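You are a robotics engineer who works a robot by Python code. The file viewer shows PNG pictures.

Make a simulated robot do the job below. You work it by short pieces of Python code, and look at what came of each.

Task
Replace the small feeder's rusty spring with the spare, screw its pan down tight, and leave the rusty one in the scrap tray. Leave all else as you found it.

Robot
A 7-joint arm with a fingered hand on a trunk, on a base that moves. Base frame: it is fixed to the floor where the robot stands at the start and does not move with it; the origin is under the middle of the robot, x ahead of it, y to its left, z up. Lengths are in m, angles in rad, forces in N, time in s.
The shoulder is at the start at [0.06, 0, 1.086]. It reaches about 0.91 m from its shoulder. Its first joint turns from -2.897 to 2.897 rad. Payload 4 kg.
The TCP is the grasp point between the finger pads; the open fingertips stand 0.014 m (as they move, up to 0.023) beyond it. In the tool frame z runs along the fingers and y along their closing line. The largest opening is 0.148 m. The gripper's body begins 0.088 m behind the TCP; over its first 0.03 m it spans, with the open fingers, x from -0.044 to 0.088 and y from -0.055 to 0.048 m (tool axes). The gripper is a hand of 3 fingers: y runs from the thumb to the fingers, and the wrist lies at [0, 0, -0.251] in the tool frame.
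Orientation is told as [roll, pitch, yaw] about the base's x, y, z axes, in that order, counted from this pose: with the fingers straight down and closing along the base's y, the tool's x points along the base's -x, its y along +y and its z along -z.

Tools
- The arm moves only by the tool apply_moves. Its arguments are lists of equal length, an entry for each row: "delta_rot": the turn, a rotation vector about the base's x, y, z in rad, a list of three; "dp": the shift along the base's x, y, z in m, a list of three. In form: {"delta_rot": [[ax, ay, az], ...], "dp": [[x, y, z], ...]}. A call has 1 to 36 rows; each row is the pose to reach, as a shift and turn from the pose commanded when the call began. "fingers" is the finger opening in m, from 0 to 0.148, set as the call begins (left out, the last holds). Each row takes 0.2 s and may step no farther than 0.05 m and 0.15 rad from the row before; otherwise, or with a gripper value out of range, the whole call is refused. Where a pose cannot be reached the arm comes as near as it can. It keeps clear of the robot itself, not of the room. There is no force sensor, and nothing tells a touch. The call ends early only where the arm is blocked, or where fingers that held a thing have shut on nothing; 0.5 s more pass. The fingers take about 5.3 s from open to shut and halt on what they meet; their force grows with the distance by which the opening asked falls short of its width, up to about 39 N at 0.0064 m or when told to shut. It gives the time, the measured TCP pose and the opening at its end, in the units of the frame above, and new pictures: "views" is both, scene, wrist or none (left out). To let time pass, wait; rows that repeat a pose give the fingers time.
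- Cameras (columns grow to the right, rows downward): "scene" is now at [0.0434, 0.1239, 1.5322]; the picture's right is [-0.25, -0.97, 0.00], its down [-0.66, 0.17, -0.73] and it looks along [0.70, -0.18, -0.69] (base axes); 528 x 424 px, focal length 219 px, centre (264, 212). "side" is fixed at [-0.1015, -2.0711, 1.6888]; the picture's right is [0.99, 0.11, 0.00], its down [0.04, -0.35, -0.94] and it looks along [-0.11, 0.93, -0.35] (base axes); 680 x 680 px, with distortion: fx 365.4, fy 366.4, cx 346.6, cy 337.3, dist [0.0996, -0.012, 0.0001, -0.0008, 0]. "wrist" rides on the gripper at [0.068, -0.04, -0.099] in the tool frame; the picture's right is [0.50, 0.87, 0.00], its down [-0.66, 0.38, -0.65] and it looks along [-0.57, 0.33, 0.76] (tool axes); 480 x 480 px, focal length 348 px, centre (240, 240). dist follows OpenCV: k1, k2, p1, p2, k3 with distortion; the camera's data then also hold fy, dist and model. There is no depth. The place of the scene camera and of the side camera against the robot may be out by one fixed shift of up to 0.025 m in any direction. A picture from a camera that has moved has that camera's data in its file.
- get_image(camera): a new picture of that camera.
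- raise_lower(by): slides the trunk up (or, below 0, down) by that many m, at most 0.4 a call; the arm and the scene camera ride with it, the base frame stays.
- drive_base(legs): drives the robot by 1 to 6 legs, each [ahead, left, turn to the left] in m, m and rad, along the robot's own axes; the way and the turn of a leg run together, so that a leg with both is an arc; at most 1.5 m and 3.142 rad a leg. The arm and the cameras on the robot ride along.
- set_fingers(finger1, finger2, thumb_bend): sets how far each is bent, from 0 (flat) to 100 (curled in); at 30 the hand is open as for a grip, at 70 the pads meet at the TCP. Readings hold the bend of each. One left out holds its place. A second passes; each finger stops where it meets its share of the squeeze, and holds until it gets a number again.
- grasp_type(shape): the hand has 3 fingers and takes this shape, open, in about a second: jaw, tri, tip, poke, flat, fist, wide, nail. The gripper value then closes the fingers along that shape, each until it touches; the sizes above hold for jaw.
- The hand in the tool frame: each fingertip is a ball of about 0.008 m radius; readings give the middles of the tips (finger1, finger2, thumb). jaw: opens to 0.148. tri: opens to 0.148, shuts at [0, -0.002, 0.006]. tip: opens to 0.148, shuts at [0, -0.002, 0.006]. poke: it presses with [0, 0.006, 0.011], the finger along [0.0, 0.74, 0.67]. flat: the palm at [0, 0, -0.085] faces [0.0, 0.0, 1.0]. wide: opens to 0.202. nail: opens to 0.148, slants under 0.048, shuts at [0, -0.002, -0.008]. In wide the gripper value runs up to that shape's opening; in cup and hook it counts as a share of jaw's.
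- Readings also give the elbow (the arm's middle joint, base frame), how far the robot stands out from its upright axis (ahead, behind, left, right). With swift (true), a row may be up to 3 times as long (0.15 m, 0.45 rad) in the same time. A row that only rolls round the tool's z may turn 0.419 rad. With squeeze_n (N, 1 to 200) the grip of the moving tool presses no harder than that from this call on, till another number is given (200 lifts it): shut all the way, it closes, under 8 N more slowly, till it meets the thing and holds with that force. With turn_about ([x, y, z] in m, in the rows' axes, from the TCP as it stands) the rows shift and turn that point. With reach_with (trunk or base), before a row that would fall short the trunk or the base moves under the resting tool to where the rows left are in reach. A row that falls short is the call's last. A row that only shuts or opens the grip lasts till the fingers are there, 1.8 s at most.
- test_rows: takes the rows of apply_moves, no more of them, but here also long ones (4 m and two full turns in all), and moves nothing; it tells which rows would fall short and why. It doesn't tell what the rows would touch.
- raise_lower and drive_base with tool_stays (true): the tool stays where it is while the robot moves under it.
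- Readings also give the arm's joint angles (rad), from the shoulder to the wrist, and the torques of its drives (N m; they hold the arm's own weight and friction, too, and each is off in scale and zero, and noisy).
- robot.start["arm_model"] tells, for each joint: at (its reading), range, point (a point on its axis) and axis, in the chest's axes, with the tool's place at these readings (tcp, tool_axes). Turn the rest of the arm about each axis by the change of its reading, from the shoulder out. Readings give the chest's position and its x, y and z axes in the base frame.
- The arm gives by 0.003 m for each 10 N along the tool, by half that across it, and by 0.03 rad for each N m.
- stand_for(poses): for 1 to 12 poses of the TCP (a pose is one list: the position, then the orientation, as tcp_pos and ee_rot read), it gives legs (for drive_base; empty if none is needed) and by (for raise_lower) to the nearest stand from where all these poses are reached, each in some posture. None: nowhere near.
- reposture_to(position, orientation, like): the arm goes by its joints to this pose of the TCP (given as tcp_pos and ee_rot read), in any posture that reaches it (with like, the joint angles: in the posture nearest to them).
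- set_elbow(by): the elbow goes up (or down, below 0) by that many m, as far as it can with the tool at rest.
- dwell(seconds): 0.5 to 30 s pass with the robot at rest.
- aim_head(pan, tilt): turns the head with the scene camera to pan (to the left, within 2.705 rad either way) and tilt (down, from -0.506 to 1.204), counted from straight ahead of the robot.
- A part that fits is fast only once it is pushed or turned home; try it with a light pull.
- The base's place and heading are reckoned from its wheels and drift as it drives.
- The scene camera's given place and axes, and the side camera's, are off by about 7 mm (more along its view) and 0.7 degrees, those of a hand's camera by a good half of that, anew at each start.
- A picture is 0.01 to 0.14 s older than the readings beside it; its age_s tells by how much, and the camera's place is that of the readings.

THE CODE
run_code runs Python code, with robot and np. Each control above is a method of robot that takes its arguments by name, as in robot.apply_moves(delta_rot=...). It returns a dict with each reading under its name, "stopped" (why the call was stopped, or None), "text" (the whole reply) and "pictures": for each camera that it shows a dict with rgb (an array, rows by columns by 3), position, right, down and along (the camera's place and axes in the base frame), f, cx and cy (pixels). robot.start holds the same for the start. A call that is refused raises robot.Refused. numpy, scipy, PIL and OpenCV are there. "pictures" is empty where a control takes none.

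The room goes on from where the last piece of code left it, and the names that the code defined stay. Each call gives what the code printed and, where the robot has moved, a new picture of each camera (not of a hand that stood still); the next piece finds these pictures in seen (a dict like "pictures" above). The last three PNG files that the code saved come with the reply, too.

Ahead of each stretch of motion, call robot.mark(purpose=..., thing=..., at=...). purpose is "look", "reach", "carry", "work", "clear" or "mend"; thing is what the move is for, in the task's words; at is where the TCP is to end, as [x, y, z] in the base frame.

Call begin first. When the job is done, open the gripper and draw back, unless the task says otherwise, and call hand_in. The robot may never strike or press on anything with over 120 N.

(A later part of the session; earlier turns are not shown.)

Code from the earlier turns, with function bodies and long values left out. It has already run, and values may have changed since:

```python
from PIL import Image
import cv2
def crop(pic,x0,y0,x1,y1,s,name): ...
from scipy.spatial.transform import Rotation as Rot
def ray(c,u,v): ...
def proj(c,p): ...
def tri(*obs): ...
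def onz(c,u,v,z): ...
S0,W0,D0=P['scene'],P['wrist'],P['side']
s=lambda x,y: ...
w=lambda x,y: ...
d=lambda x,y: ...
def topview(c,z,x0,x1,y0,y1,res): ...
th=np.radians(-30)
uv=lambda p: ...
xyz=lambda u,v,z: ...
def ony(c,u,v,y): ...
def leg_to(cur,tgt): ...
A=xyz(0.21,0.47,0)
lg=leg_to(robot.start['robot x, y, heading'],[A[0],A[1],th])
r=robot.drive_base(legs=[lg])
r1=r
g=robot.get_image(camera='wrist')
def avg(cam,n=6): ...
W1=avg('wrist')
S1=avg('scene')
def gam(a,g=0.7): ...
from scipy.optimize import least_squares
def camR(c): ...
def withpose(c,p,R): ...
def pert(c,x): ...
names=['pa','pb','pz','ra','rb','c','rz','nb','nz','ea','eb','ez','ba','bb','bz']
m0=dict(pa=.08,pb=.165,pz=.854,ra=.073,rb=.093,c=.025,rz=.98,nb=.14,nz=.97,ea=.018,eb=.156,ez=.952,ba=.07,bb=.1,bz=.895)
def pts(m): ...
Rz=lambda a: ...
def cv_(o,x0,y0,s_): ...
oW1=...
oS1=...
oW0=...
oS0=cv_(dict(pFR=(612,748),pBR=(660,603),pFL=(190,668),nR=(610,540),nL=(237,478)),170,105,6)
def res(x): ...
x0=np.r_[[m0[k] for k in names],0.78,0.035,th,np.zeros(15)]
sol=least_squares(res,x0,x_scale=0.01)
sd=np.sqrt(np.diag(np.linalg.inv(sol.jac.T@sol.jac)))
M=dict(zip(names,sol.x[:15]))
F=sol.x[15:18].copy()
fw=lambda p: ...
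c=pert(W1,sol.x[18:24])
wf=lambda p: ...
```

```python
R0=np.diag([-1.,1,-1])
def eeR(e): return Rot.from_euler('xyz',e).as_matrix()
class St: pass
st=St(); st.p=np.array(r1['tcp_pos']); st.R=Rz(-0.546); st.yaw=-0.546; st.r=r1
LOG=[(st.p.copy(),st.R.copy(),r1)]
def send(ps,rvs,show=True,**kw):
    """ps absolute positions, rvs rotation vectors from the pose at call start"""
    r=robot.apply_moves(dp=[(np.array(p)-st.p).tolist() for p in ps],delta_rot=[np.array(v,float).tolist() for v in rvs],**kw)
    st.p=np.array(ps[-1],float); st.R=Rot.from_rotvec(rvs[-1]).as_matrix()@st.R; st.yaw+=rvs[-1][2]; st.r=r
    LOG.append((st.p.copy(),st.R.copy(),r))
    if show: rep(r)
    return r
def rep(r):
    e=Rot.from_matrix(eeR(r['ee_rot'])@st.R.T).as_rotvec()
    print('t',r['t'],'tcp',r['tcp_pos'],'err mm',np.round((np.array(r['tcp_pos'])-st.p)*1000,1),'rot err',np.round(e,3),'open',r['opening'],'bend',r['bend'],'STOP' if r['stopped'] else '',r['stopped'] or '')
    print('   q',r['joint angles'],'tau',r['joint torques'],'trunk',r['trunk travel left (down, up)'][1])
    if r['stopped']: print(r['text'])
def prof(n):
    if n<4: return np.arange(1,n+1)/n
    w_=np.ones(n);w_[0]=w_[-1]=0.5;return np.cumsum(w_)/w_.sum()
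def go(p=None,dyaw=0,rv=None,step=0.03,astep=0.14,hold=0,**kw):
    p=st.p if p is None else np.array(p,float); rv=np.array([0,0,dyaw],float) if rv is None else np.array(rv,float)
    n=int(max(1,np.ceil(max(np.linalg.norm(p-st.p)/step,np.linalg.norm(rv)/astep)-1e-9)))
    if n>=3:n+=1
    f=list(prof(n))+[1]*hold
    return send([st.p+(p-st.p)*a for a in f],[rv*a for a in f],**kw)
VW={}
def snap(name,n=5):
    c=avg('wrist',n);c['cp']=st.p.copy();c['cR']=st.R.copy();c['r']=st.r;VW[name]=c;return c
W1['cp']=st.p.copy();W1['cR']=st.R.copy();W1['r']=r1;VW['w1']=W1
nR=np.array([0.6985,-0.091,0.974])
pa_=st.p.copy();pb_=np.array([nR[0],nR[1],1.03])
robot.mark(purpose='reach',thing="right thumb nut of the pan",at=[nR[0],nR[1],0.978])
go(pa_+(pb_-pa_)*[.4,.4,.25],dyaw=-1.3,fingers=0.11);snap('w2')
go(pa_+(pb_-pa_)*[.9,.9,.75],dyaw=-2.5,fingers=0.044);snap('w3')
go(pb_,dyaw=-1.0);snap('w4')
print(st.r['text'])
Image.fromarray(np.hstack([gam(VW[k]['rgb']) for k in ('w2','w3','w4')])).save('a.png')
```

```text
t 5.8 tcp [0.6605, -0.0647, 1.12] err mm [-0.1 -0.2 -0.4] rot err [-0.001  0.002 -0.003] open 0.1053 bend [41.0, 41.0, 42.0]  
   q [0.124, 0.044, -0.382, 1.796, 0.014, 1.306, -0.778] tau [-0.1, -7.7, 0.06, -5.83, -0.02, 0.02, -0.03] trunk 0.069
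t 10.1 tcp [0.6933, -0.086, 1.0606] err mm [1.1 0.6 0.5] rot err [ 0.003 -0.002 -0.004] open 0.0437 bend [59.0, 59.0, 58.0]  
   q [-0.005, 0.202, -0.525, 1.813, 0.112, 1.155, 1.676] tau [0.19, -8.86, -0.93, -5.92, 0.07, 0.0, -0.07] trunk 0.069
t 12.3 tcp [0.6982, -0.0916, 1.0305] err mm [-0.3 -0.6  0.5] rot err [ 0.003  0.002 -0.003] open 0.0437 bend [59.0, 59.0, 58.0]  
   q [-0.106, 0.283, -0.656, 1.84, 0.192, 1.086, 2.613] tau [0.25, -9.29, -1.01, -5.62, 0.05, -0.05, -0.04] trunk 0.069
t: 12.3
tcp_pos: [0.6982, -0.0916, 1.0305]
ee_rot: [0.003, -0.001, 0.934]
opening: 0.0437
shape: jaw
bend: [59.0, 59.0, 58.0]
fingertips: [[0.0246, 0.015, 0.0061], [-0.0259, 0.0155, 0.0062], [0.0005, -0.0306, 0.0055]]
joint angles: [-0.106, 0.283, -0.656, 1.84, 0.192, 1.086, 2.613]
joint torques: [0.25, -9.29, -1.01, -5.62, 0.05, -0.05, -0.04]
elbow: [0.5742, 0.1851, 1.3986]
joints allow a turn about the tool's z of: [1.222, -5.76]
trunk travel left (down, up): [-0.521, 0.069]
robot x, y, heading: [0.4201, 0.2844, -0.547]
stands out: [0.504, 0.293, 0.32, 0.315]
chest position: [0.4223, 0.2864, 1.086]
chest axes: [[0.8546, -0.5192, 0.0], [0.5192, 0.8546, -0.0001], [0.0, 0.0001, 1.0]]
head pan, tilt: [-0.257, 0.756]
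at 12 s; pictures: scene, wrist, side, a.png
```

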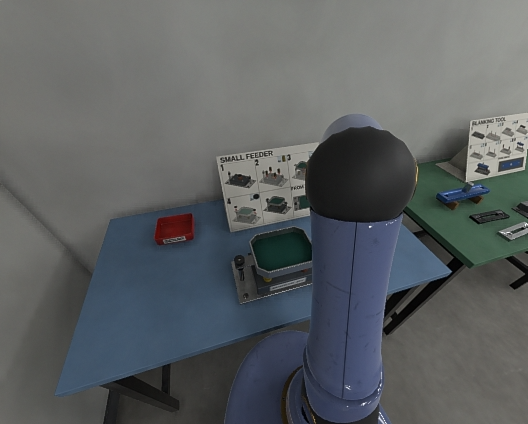

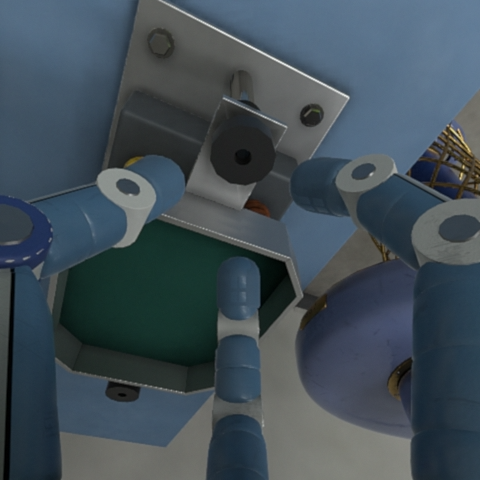

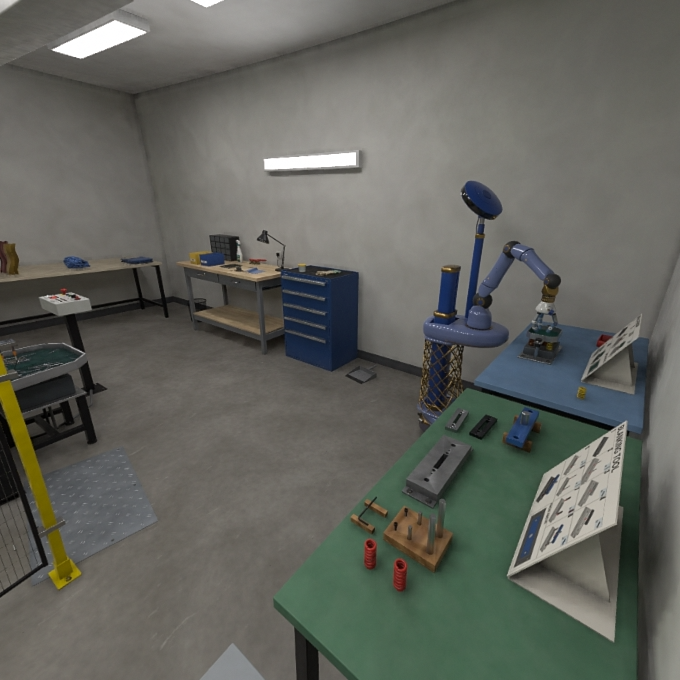

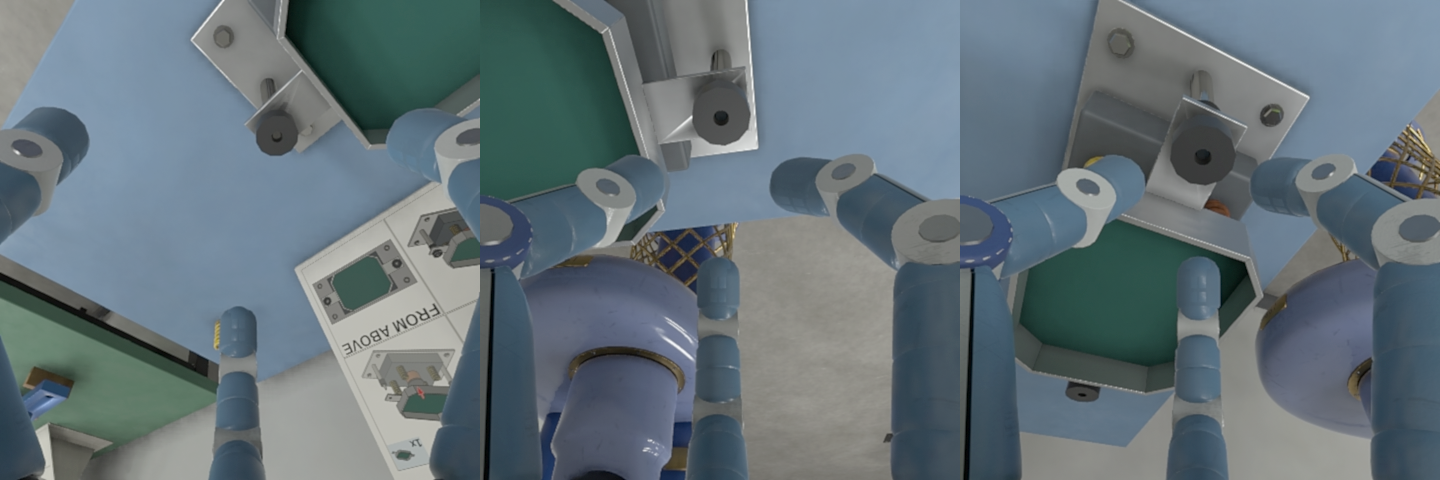

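```python
crop(gam(VW['w2']['rgb']),180,0,420,170,5,'a.png')
crop(gam(VW['w3']['rgb']),80,0,300,240,5,'b.png')
crop(gam(VW['w4']['rgb']),40,0,360,410,3.5,'c.png')
```

```text
at 12 s; pictures: a.png, b.png, c.png
```

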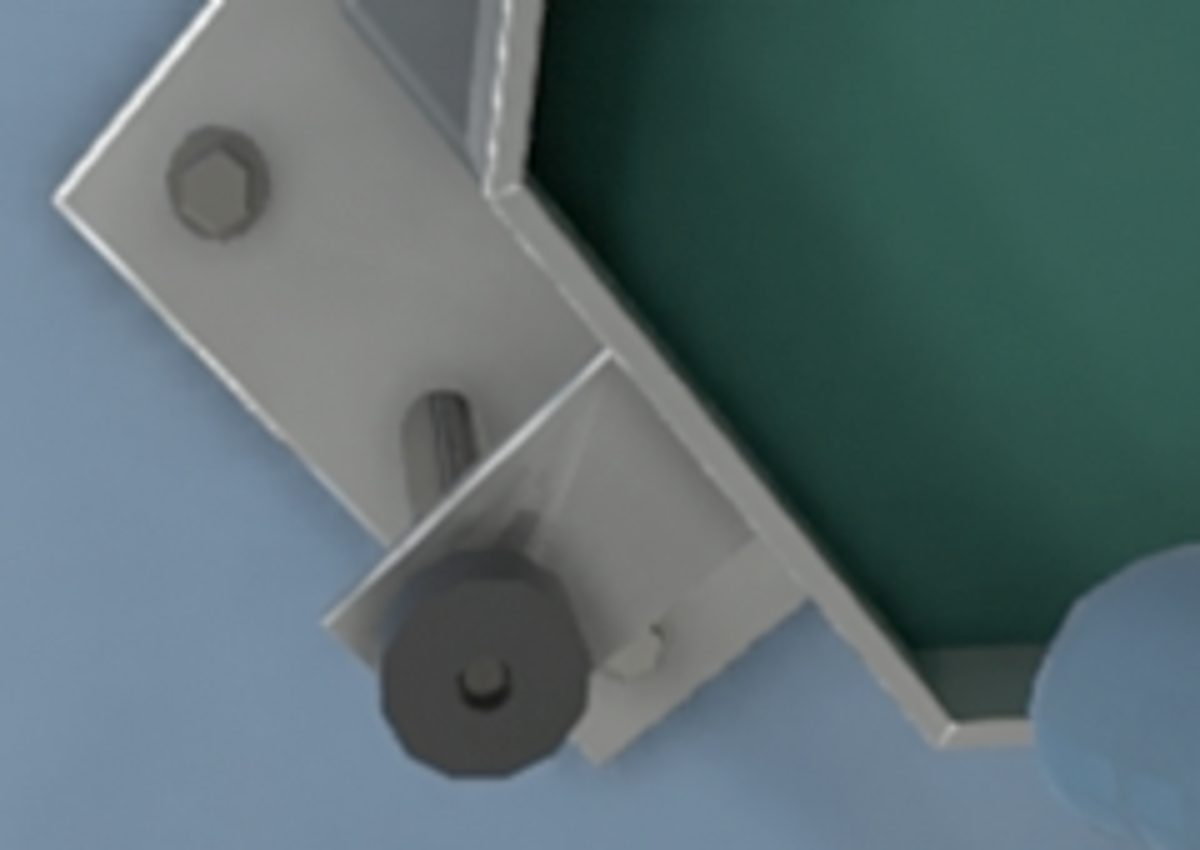

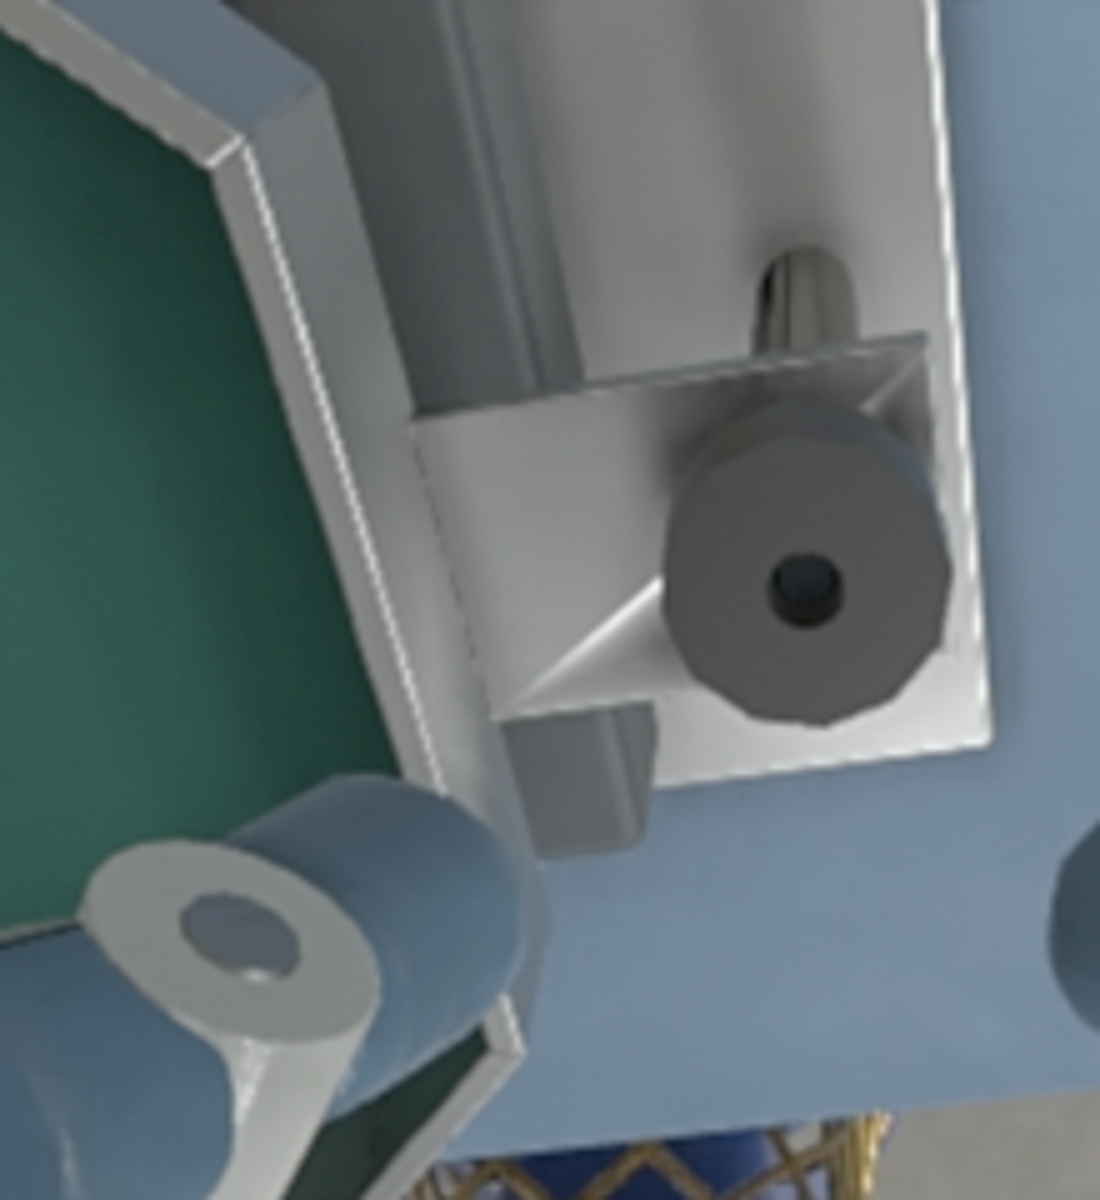

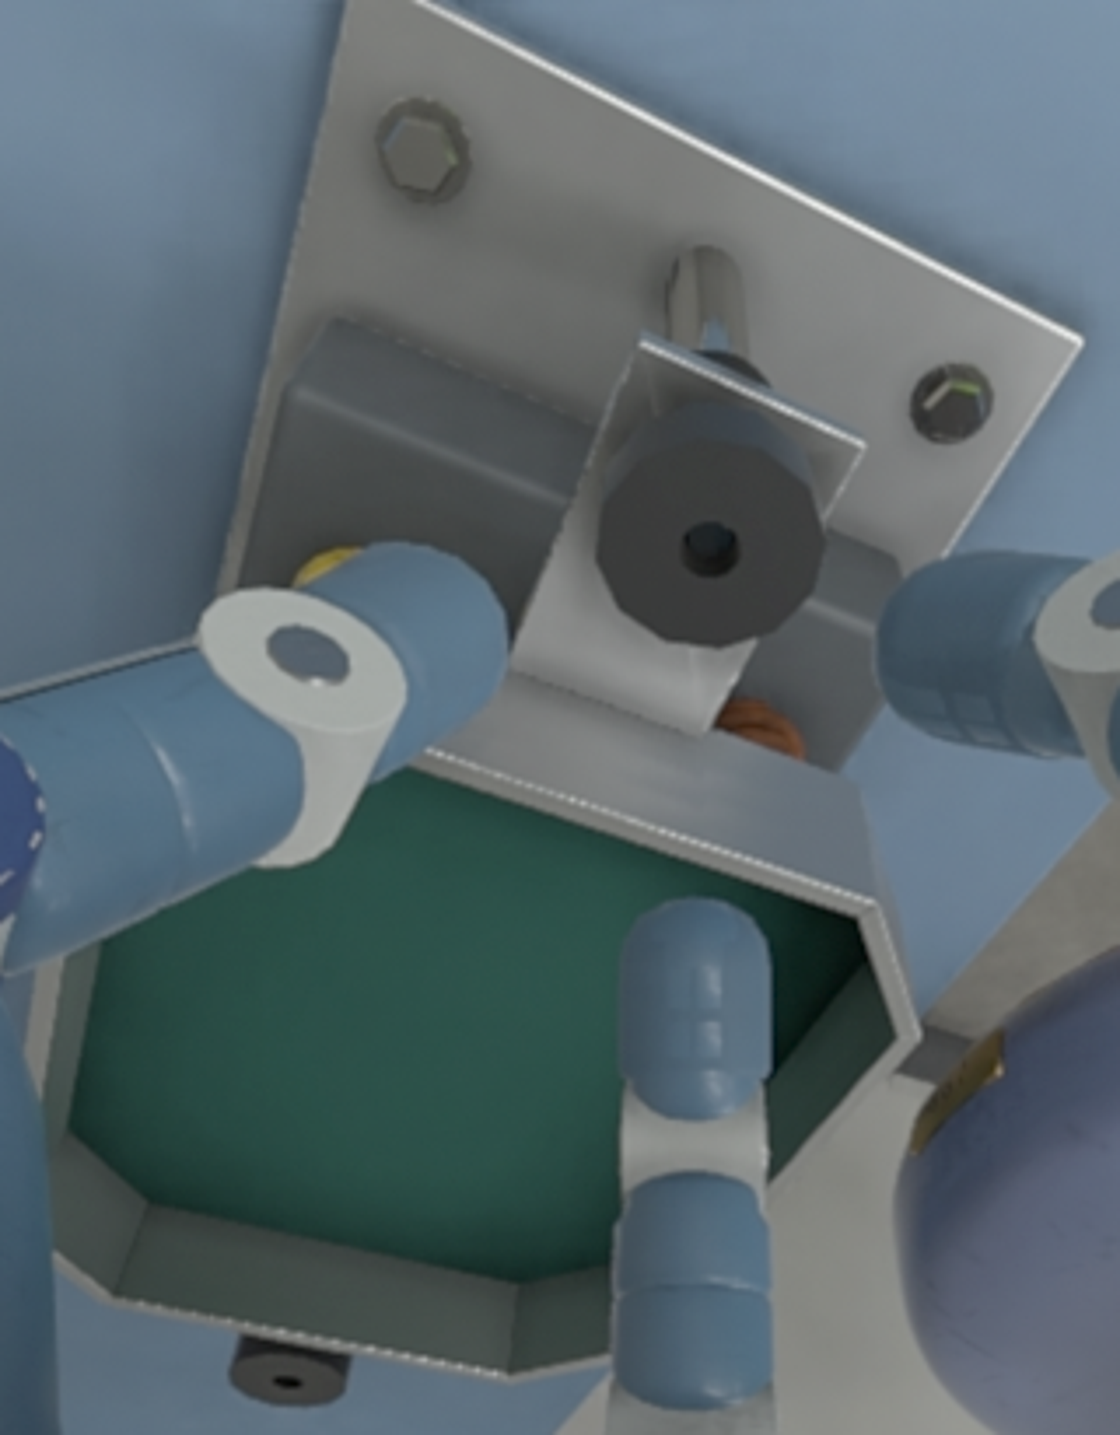

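```python
OB={'w1':{k:v for k,v in oW1.items() if k!='bFR'},
'w2':cv_(dict(pFR=(51,201),pBR=(598,768),rsFR=(485,195),rsBR=(939,749),eFR=(320,624),nR=(485,684)),180,0,5),
'w3':cv_(dict(rsBR=(246,137),rsFR=(527,1052),pFR=(992,743),eBR=(927,343),nR=(806,590)),80,0,5),
'w4':cv_(dict(pFR=(1085,342),eBR=(640,341),eFR=(866,444),nR=(710,549),rsFR=(877,903),rfFR=(922,1036),rsFL=(510,1382),rsBL=(110,1302),nL=(288,1381)),40,0,3.5)}
hs=[]
for k,c in VW.items():
    Rt=eeR(c['r']['ee_rot'])@R0
    hs.append((Rt.T@(c['position']-c['r']['tcp_pos']),Rt.T@camR(c)))
    Rc=c['cR']@R0
    print(k,hs[-1][0],Rot.from_matrix(hs[-1][1]).as_rotvec(),'| cmd',Rc.T@(c['position']-c['cp']),Rot.from_matrix(Rc.T@camR(c)).as_rotvec())
hp0=np.mean([h[0] for h in hs],0);hR0=Rot.from_matrix([h[1] for h in hs]).mean().as_matrix()
def toolpose(c):
    e=Rot.from_matrix(eeR(c['r']['ee_rot'])@c['cR'].T).as_rotvec()
    return (c['cp']+np.array(c['r']['tcp_pos']))/2,Rot.from_rotvec(e/2).as_matrix()@c['cR']
def wcam(c,he,dx=np.zeros(6),pose=None):
    p,R=toolpose(c) if pose is None else pose;p=p+dx[:3];Rt=Rot.from_rotvec(dx[3:]).as_matrix()@R@R0
    return withpose(c,p+Rt@(hp0+he[:3]),Rt@Rot.from_rotvec(he[3:]).as_matrix()@hR0)
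ks=list(OB)
def res(x):
    m=dict(zip(names,x[:15]));f=x[15:18];he=x[18:24];dS=x[24:30]
    p=pts(m);out=[]
    for i,k in enumerate(ks):
        dx=x[30+6*i:36+6*i];cc=wcam(VW[k],he,dx)
        for n,q in OB[k].items(): out+=list((proj(cc,Rz(f[2])@p[n]+[f[0],f[1],0])-q)/0.4)
        out+=list(dx/np.r_[[.0004]*3,[.002]*3])
    cc=pert(S1,dS)
    for n,q in oS1.items(): out+=list((proj(cc,Rz(f[2])@p[n]+[f[0],f[1],0])-q)/0.4)
    out+=list(he/np.r_[[.003]*3,[.006]*3])+list(dS/np.r_[[.012]*3,[.012]*3])+list((x[12:15]-[.0685,.099,.897])/.001)
    return np.array(out)
sol=least_squares(res,np.r_[[M[k] for k in names],F,np.zeros(12+6*len(ks))],x_scale=0.01)
sd=np.sqrt(np.diag(np.linalg.inv(sol.jac.T@sol.jac)))
print({k:float(round(v,4)) for k,v in zip(names,sol.x)});print(sd[:15]);print(np.c_[sol.x[15:].reshape(-1,3),sd[15:].reshape(-1,3)]);print(np.sqrt(np.mean(sol.fun**2)))
M=dict(zip(names,sol.x[:15]));F=sol.x[15:18].copy();HE=sol.x[18:24].copy();DS=sol.x[24:30].copy()
DX={k:sol.x[30+6*i:36+6*i] for i,k in enumerate(ks)}
print(fw(pts(M)['nR']),fw(pts(M)['nL']))
def tcam(c,he=None):
    he=HE if he is None else he
    return withpose(c,hp0+he[:3],Rot.from_rotvec(he[3:]).as_matrix()@hR0)
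tc=tcam(VW['w4'])
im=cv2.resize(gam(tc['rgb']),None,fx=2.5,fy=2.5,interpolation=cv2.INTER_CUBIC)
for t_ in st.r['fingertips']:
    q=proj(tc,t_);rad=348.3*.008/np.linalg.norm(np.array(t_)-tc['position']);print(q,rad)
    cv2.circle(im,tuple(np.round(q*2.5).astype(int).tolist()),int(rad*2.5),(255,0,0),1)
Image.fromarray(im).save('a.png')
def onplane(c,u,v,n,k):
    o,dd=ray(c,u,v);n=np.array(n);return o+dd*(k-o@n)/(dd@n)
for off in (0.009,0.0105):
    print('thumb hub',onplane(tc,128,186,[1,0,0],off),onplane(tc,8,222,[1,0,0],off+0.003))
    n1=np.array([0.5,-0.866,0]);e1=np.array([.866,.5,0])
    for q,o_ in (((364,171),off),((460,228),off+.001)):
        h=onplane(tc,*q,n1,o_);print('f1 hub',h@e1,h[2])
```

```text
w1 [ 0.0673 -0.0388 -0.0985] [-0.6485 -0.3725  1.0015] | cmd [ 0.0673 -0.0387 -0.0985] [-0.6476 -0.373   1.0012]
w2 [ 0.0682 -0.0371 -0.0995] [-0.6471 -0.3719  0.9999] | cmd [ 0.0683 -0.0367 -0.099 ] [-0.6459 -0.3757  1.0017]
w3 [ 0.0684 -0.04   -0.0994] [-0.6466 -0.3707  0.999 ] | cmd [ 0.0686 -0.0406 -0.0999] [-0.6443 -0.3753  1.0016]
w4 [ 0.0677 -0.0403 -0.0984] [-0.6441 -0.3693  1.0025] | cmd [ 0.0686 -0.0404 -0.0987] [-0.6469 -0.3699  1.006 ]
{'pa': 0.0798, 'pb': 0.1598, 'pz': 0.8589, 'ra': 0.0747, 'rb': 0.0936, 'c': 0.025, 'rz': 0.9845, 'nb': 0.1363, 'nz': 0.9755, 'ea': 0.0177, 'eb': 0.1521, 'ez': 0.9569, 'ba': 0.0685, 'bb': 0.099, 'bz': 0.897}
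[0.0004 0.0008 0.0035 0.0004 0.0005 0.0002 0.0031 0.0007 0.0032 0.0001 0.0008 0.0032 0.001  0.001  0.001 ]
[[ 0.7659  0.0272 -0.5381  0.0007  0.0007  0.0049]
 [ 0.0005  0.0003 -0.0002  0.0006  0.0006  0.0029]
 [ 0.0004 -0.004  -0.0019  0.0017  0.0016  0.0048]
 [ 0.0005  0.0075 -0.0007  0.0042  0.0044  0.0039]
 [ 0.0043  0.0104  0.0125  0.0057  0.0058  0.0044]
 [-0.0004 -0.0001  0.0002  0.0003  0.0003  0.0004]
 [ 0.0004 -0.0016  0.0013  0.0015  0.0015  0.0013]
 [ 0.0006 -0.0002 -0.0003  0.0003  0.0003  0.0004]
 [-0.0003 -0.0004 -0.0005  0.0017  0.0016  0.0016]
 [-0.      0.0008  0.0003  0.0003  0.0003  0.0003]
 [ 0.0013 -0.0009  0.001   0.0017  0.0017  0.0016]
 [-0.0002 -0.0005 -0.0002  0.0003  0.0003  0.0004]
 [-0.0016  0.0007 -0.0016  0.0016  0.0016  0.0013]]
1.066513351128475
[ 0.6961 -0.0898  0.9755] [0.8358 0.1442 0.9755]
[310.0536 182.449 ] 22.109090146283602
[239.0723 269.7605] 18.39890261999829
[161.7386 178.155 ] 22.288258732429245
thumb hub [ 0.009  -0.0394 -0.0182] [ 0.012 -0.056 -0.048]
f1 hub 0.0452018390045333 -0.014870142086921265
f1 hub 0.055549456747264 -0.04699699935573073
thumb hub [ 0.0105 -0.0394 -0.0203] [ 0.0135 -0.0556 -0.0493]
f1 hub 0.04506618453436237 -0.017021216034273645
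f1 hub 0.055142737474753775 -0.04835101478230856
at 12 s; pictures: a.png
```

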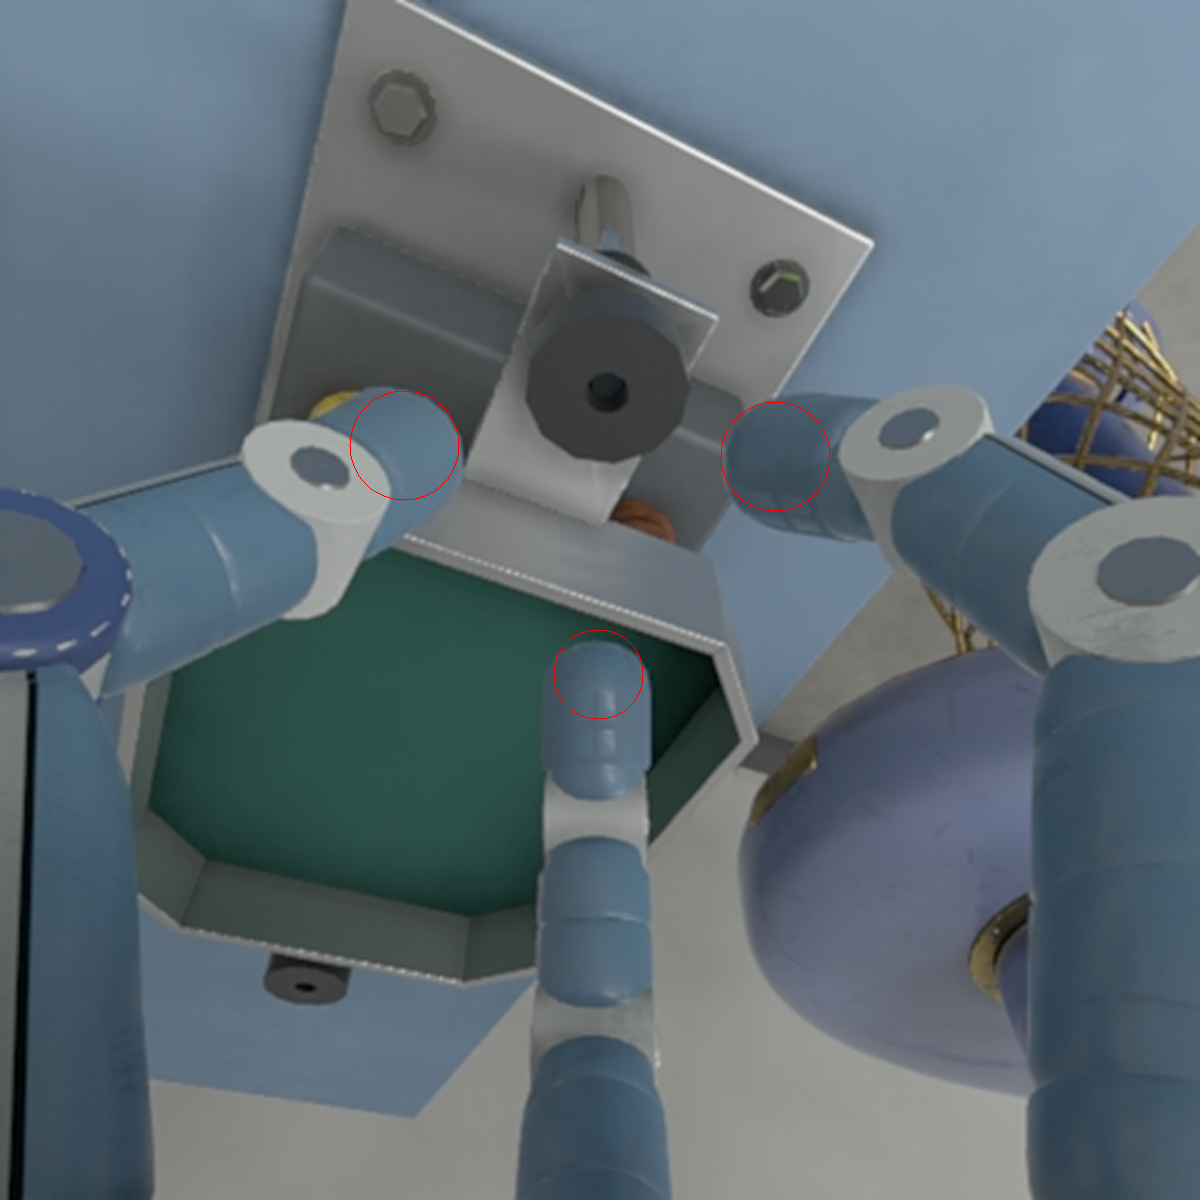

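```python
ims=[]
for dz in (0,0.003):
  row=[]
  for k in ('w1','w2','w4'):
    he=HE+[0,0,dz,0,0,0];tc=tcam(VW[k],he)
    for i,t_ in enumerate(VW[k]['r']['fingertips']):
        if k=='w1' and i!=1: continue
        q=proj(tc,t_);x0,y0=int(q[0])-35,int(q[1])-35
        im=np.array(Image.fromarray(gam(tc['rgb'])).crop((x0,y0,x0+70,y0+70)).resize((210,210),Image.BICUBIC))
        dv=np.array(t_)-tc['position'];dv/=np.linalg.norm(dv);e1=np.cross(dv,[0,0,1]);e1/=np.linalg.norm(e1);e2=np.cross(dv,e1)
        for a in np.linspace(0,6.28,40):
            u_=(proj(tc,t_+.008*(e1*np.cos(a)+e2*np.sin(a)))-[x0,y0])*3
            cv2.circle(im,(int(u_[0]),int(u_[1])),1,(255,0,0),-1)
        row.append(im)
  ims.append(np.hstack(row))
Image.fromarray(np.vstack(ims)).save('a.png')
for k in VW: print(VW[k]['r']['fingertips'])
```

```text
[[0.071, 0.0413, 0.0063], [-0.0708, 0.0415, 0.0058], [-0.0003, -0.0823, 0.0049]]
[[0.0538, 0.0316, 0.0058], [-0.0539, 0.0314, 0.0066], [-0.0002, -0.0629, 0.0064]]
[[0.0246, 0.015, 0.0061], [-0.0259, 0.0155, 0.0062], [0.0005, -0.0306, 0.0055]]
[[0.0246, 0.015, 0.0061], [-0.0259, 0.0155, 0.0062], [0.0005, -0.0306, 0.0055]]
at 12 s; pictures: a.png
```

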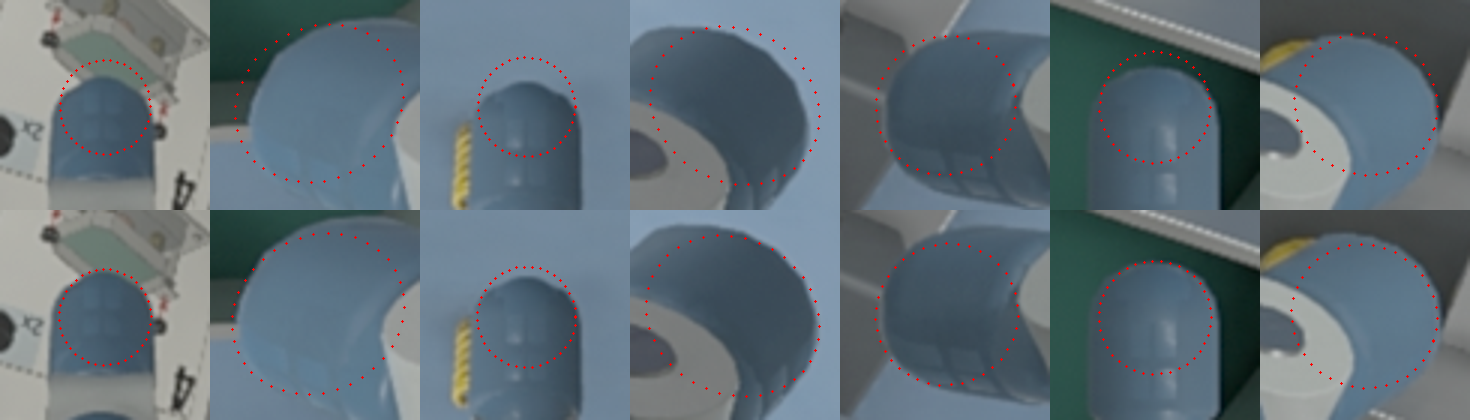

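```python
HE[2]+=0.003
for k in ('pz','rz','nz','ez'): M[k]-=0.003
nR=fw(pts(M)['nR']);nL=fw(pts(M)['nL'])
yawWR=F[2]+np.pi-2*np.pi   # thumb faces the pan wall at right nut
go([nR[0],nR[1],0.972],dyaw=yawWR-1.3-st.yaw,step=0.015)
c=snap('w5',3)
cc=wcam(c,HE);print(proj(cc,nR))
crop(gam(c['rgb']),120,90,360,330,4,'a.png')
```

```text
t 13.6 tcp [0.6959, -0.0896, 0.9722] err mm [-0.2  0.2  0.2] rot err [-0.     0.002 -0.003] open 0.0437 bend [59.0, 59.0, 58.0]  
   q [-0.026, 0.346, -0.565, 1.941, 0.227, 0.92, 2.215] tau [-0.21, -11.13, -1.08, -4.91, 0.05, -0.04, -0.02] trunk 0.069
[237.5629 229.7274]
at 14 s; pictures: scene, wrist, side, a.png
```

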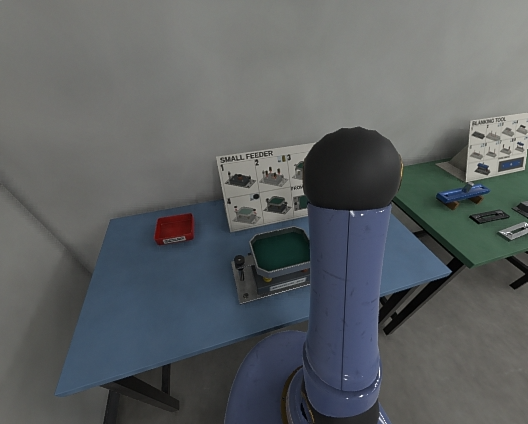

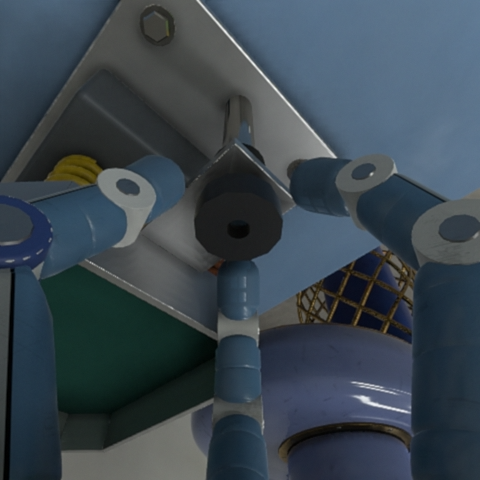

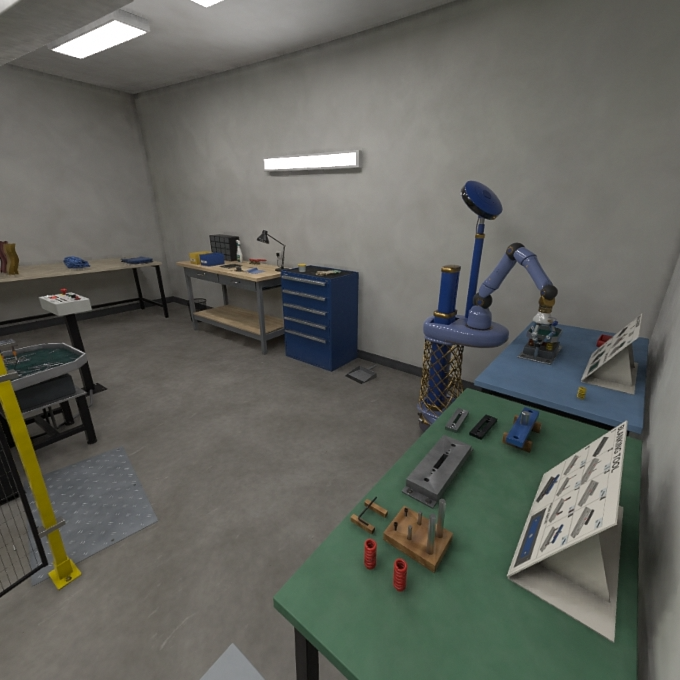

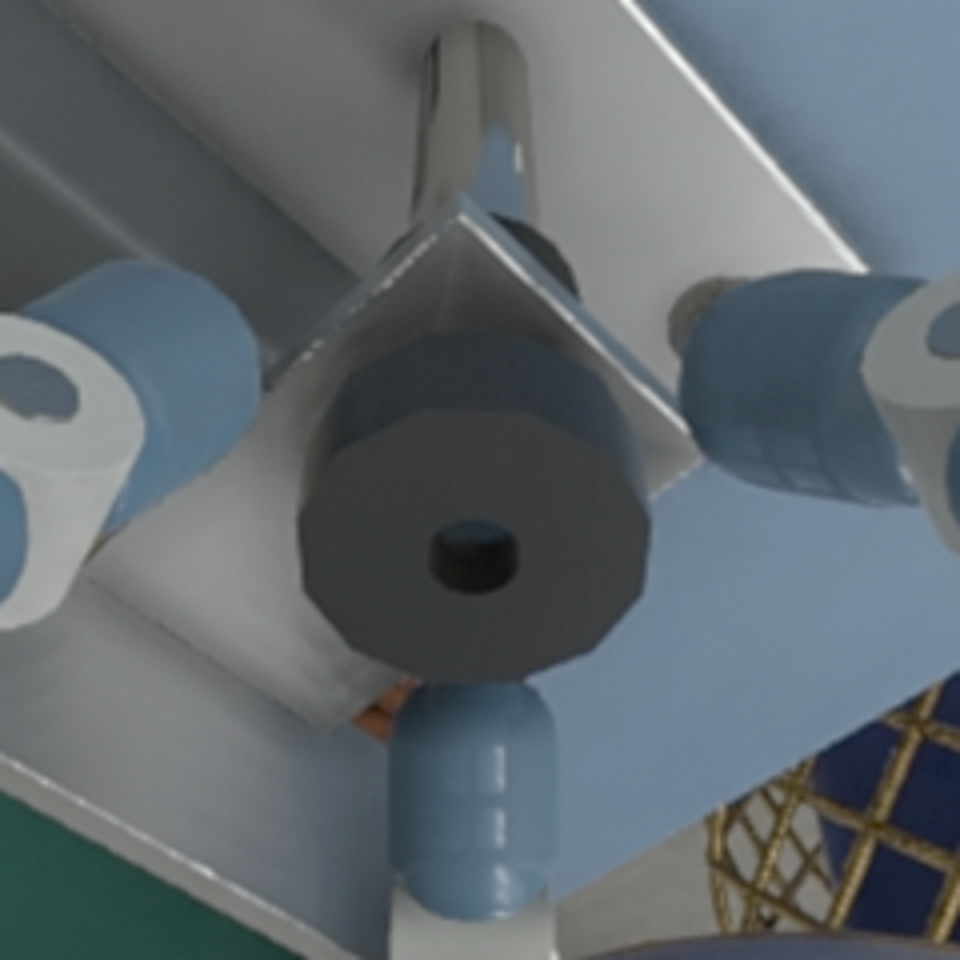

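```python
robot.mark(purpose='work',thing="right thumb nut of the pan",at=st.p.tolist())
r=go(fingers=0.02,squeeze_n=30);print(r['fingertips']);c1=snap('g1',3)
assert 0.026<r['opening']<0.035
r=go(st.p+[0,0,0.0004],dyaw=1.3);print(r['fingertips']);c2=snap('g2',3)
Image.fromarray(np.hstack([cv2.resize(gam(c['rgb'])[60:380,40:400],None,fx=2.2,fy=2.2,interpolation=cv2.INTER_CUBIC) for c in (c1,c2)])).save('a.png')
```

```text
t 14.7 tcp [0.696, -0.0896, 0.9722] err mm [-0.1  0.2  0.2] rot err [-0.001  0.    -0.005] open 0.0297 bend [64.0, 64.0, 62.0]  
   q [-0.026, 0.344, -0.565, 1.943, 0.227, 0.916, 2.217] tau [-0.4, -10.76, -1.13, -5.43, 0.09, -0.03, -0.03] trunk 0.069
[[0.0183, 0.0102, 0.0053], [-0.0167, 0.0104, 0.0055], [0.0005, -0.0209, 0.0047]]
t 17.2 tcp [0.6956, -0.0901, 0.972] err mm [-0.5 -0.3 -0.4] rot err [-0.001  0.004 -0.001] open 0.0303 bend [64.0, 65.0, 62.0]  
   q [0.175, 0.316, -0.326, 1.939, 0.122, 0.908, 1.002] tau [1.12, -10.97, -1.32, -4.99, -0.36, -0.22, -0.01] trunk 0.069
[[0.0177, 0.0102, 0.0042], [-0.0167, 0.0107, 0.0037], [-0.0002, -0.0202, 0.0046]]
at 17 s; pictures: scene, wrist, side, a.png
```

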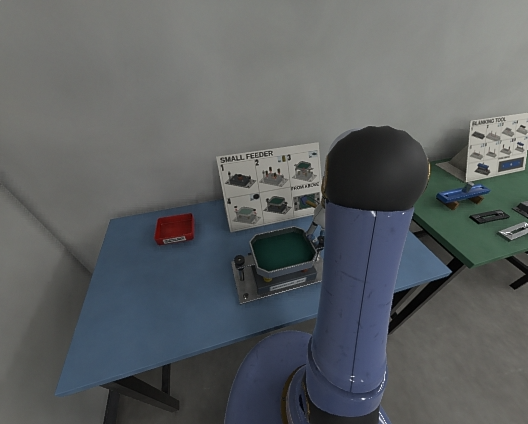

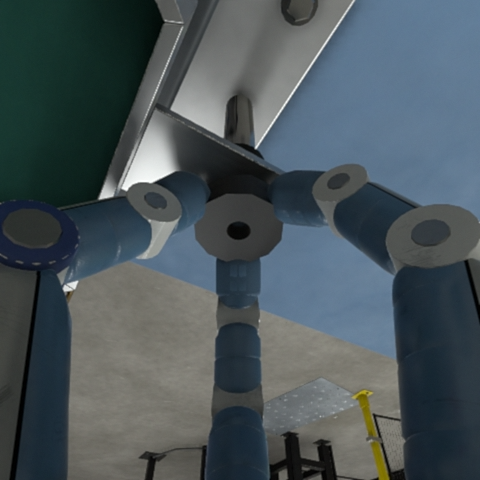

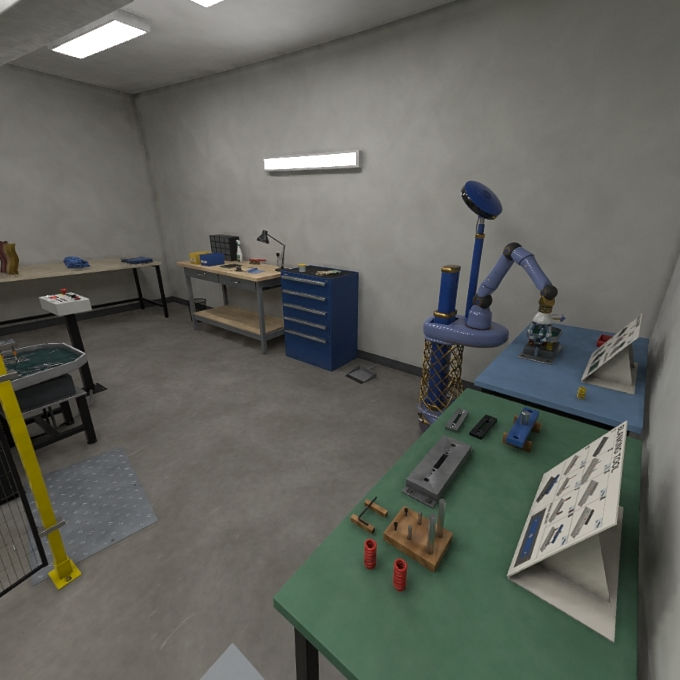

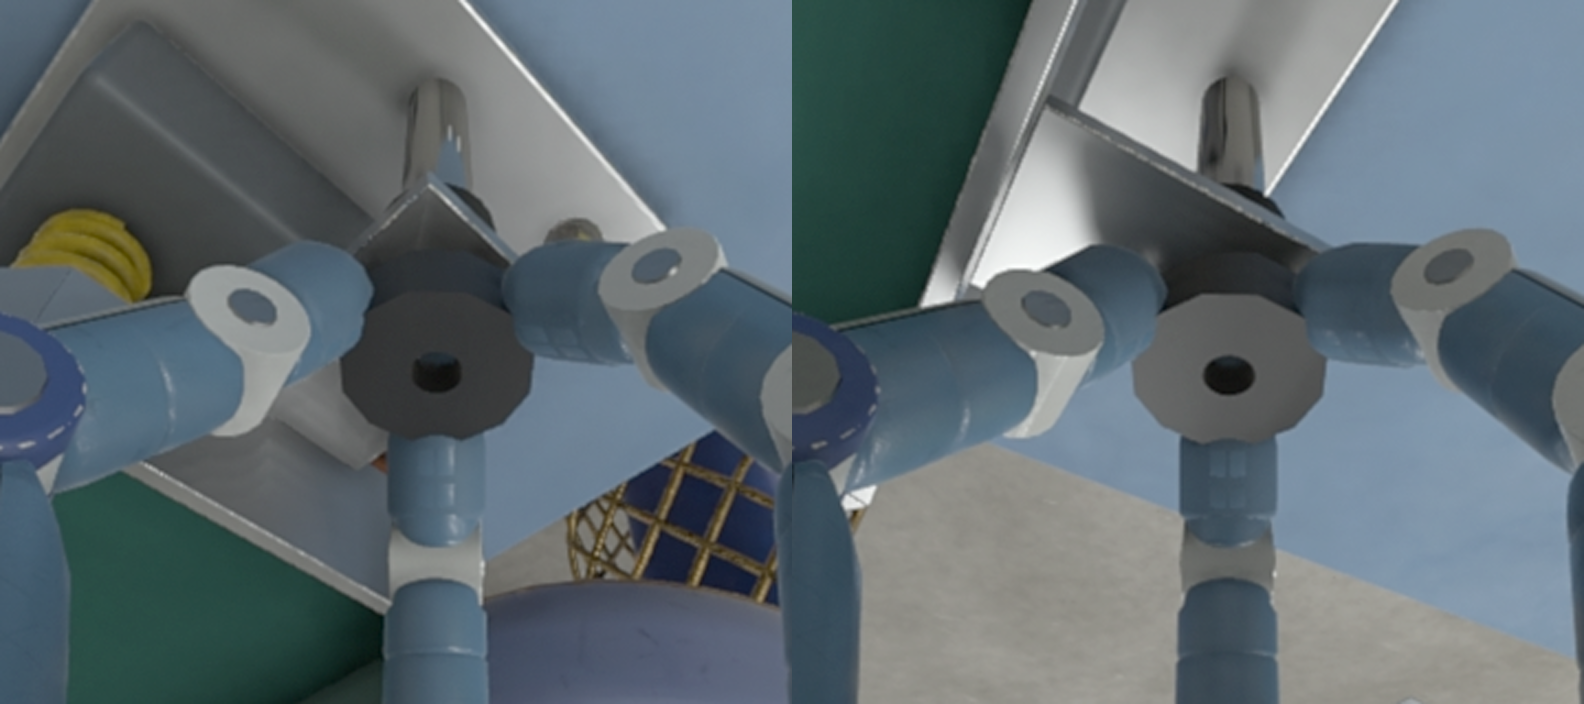

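```python
r=go(st.p+[0,0,0.0008],dyaw=1.3);print(r['fingertips']);c3=snap('g3',3)
from scipy.ndimage import map_coordinates,gaussian_filter
def samp(img,q):
    return np.stack([map_coordinates(img[...,i],[q[...,1]-.5,q[...,0]-.5],order=1,mode='nearest') for i in range(3)],-1)
def edgefit(c,fun,x0,sig,rngs=(4,2.5,1.5,1.5),thr=2.0,mask=None,fs=0.5):
    """fun(x)->(uv, uv2) points on edges & a second point along the edge"""
    img=gaussian_filter(255*(c['rgb']/255.)**0.7,(0.6,0.6,0));x=np.array(x0,float);x0=np.array(x0,float);sig=np.array(sig,float)
    for rg in rngs:
        a,b=fun(x);t=b-a;t/=np.linalg.norm(t,axis=1)[:,None]+1e-12;n=np.c_[-t[:,1],t[:,0]]
        ss=np.arange(-rg,rg+.01,.1)
        q=a[:,None]+ss[None,:,None]*n[:,None]
        g=np.linalg.norm(samp(img,q+.6*n[:,None])-samp(img,q-.6*n[:,None]),axis=-1)/1.2/1.73
        j=g.argmax(1);ok=(g.max(1)>thr)&(j>0)&(j<len(ss)-1)&(a[:,0]>3)&(a[:,1]>3)&(a[:,0]<img.shape[1]-3)&(a[:,1]<img.shape[0]-3)
        if mask is not None: ok&=mask(x,a)
        tg=a+ss[j][:,None]*n
        def rs(y):
            e=((fun(y)[0]-tg)*n).sum(1)[ok]/fs
            e=np.sign(e)*np.sqrt(np.log1p(e*e))
            return np.r_[e*0.7,(y-x0)/sig]
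        so=least_squares(rs,x,x_scale=sig);x=so.x
    e=((fun(x)[0]-tg)*n).sum(1)[ok]
    return x,dict(n=int(ok.sum()),med=float(np.median(np.abs(e))) if ok.any() else None,sd=np.sqrt(np.diag(np.linalg.inv(so.jac.T@so.jac))),uv=fun(x)[0],ok=ok,tg=tg,nrm=n)
def segs(lst,ds=0.002):
    A=[];B=[]
    for a,b in lst:
        a=np.array(a,float);b=np.array(b,float);L=np.linalg.norm(b-a);n=max(1,int(L/ds))
        for t in (np.arange(n)+.5)/n: A.append(a+(b-a)*t);B.append(a+(b-a)*t+(b-a)/L*1e-4)
    return np.array(A),np.array(B)
def poly(r,n,z=0,c=(0,0),ph=0):
    v=[[c[0]+r*np.cos(ph+2*np.pi*i/n),c[1]+r*np.sin(ph+2*np.pi*i/n),z] for i in range(n)];return [(v[i],v[(i+1)%n]) for i in range(n)]
def overlay(c,uvs,box,s_,name=None,cols=((255,0,0),(0,255,0),(255,255,0),(0,255,255)),g=0.7):
    x0,y0,x1,y1=box
    im=np.array(Image.fromarray(gam(c['rgb'],g)).crop(box).resize((int((x1-x0)*s_),int((y1-y0)*s_)),Image.BICUBIC))
    for u_,col in zip(uvs,cols):
        for q in np.atleast_2d(u_):
            if np.all(np.abs(q)<5000): cv2.circle(im,(int((q[0]-x0)*s_),int((q[1]-y0)*s_)),1,col,-1)
    if name: Image.fromarray(im).save(name)
    return im
NA,NB=segs(poly(1,12),0.1);HA,HB=segs(poly(1,24),0.25)
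def nutfit(c,z0=0,free_r=False,xy0=(0,0),sig=(.003,.003,.003)):
    tc=tcam(c);best=None
    def fun(x):
        R=Rot.from_rotvec([x[4],x[5],0]).as_matrix()@Rz(x[3])
        return tuple(proj(tc,np.r_[a*x[6],h*x[7]]@R.T+x[:3]) for a,h in ((NA,HA),(NB,HB)))
    for ph in (-.17,0,.17):
        x,i=edgefit(c,fun,[xy0[0],xy0[1],z0,ph,0,0,.016,.004],list(sig)+[.3,.02,.02,.001 if free_r else 1e-6,.0003],rngs=(6,3,1.5,1.5),thr=1.0)
        if best is None or i['med']<best[1]['med']: best=(x,i)
    return best
ims=[]
for k in ('w5','g1','g2','g3'):
    x,i=nutfit(VW[k]);print(k,x[:3]*1000,np.degrees(x[3:6]),x[6:],i['n'],i['med']);ims.append(overlay(VW[k],[i['uv'][i['ok']]],(180,165,300,285),3.3))
Image.fromarray(np.hstack(ims)).save('a.png')
```

```text
t 19.7 tcp [0.6957, -0.0908, 0.9728] err mm [-0.4 -1.  -0.4] rot err [-0.003  0.001 -0.001] open 0.0303 bend [64.0, 64.0, 62.0]  
   q [0.363, 0.302, -0.103, 1.941, 0.037, 0.897, -0.22] tau [-0.53, -10.51, 0.18, -5.33, 0.17, -0.04, -0.07] trunk 0.069
[[0.016, 0.0097, 0.0047], [-0.0167, 0.0107, 0.0037], [-0.0002, -0.0202, 0.0046]]
w5 [ 0.3647  0.077  -0.4307] [15.306  -0.0228 -0.2758] [0.016  0.0042] 80 0.18484712608234755
g1 [ 0.4533  0.058  -0.5496] [-13.6794   0.0806  -0.3007] [0.016  0.0042] 74 0.18080959253580403
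g2 [ 0.3032  0.1625 -1.1015] [-13.9987  -0.0599  -0.255 ] [0.016  0.0041] 76 0.11691530346111408
g3 [ 0.2195  0.2659 -1.0584] [-13.5483   0.1389  -0.325 ] [0.016  0.0041] 70 0.14683583259625174
at 20 s; pictures: scene, wrist, side, a.png
```

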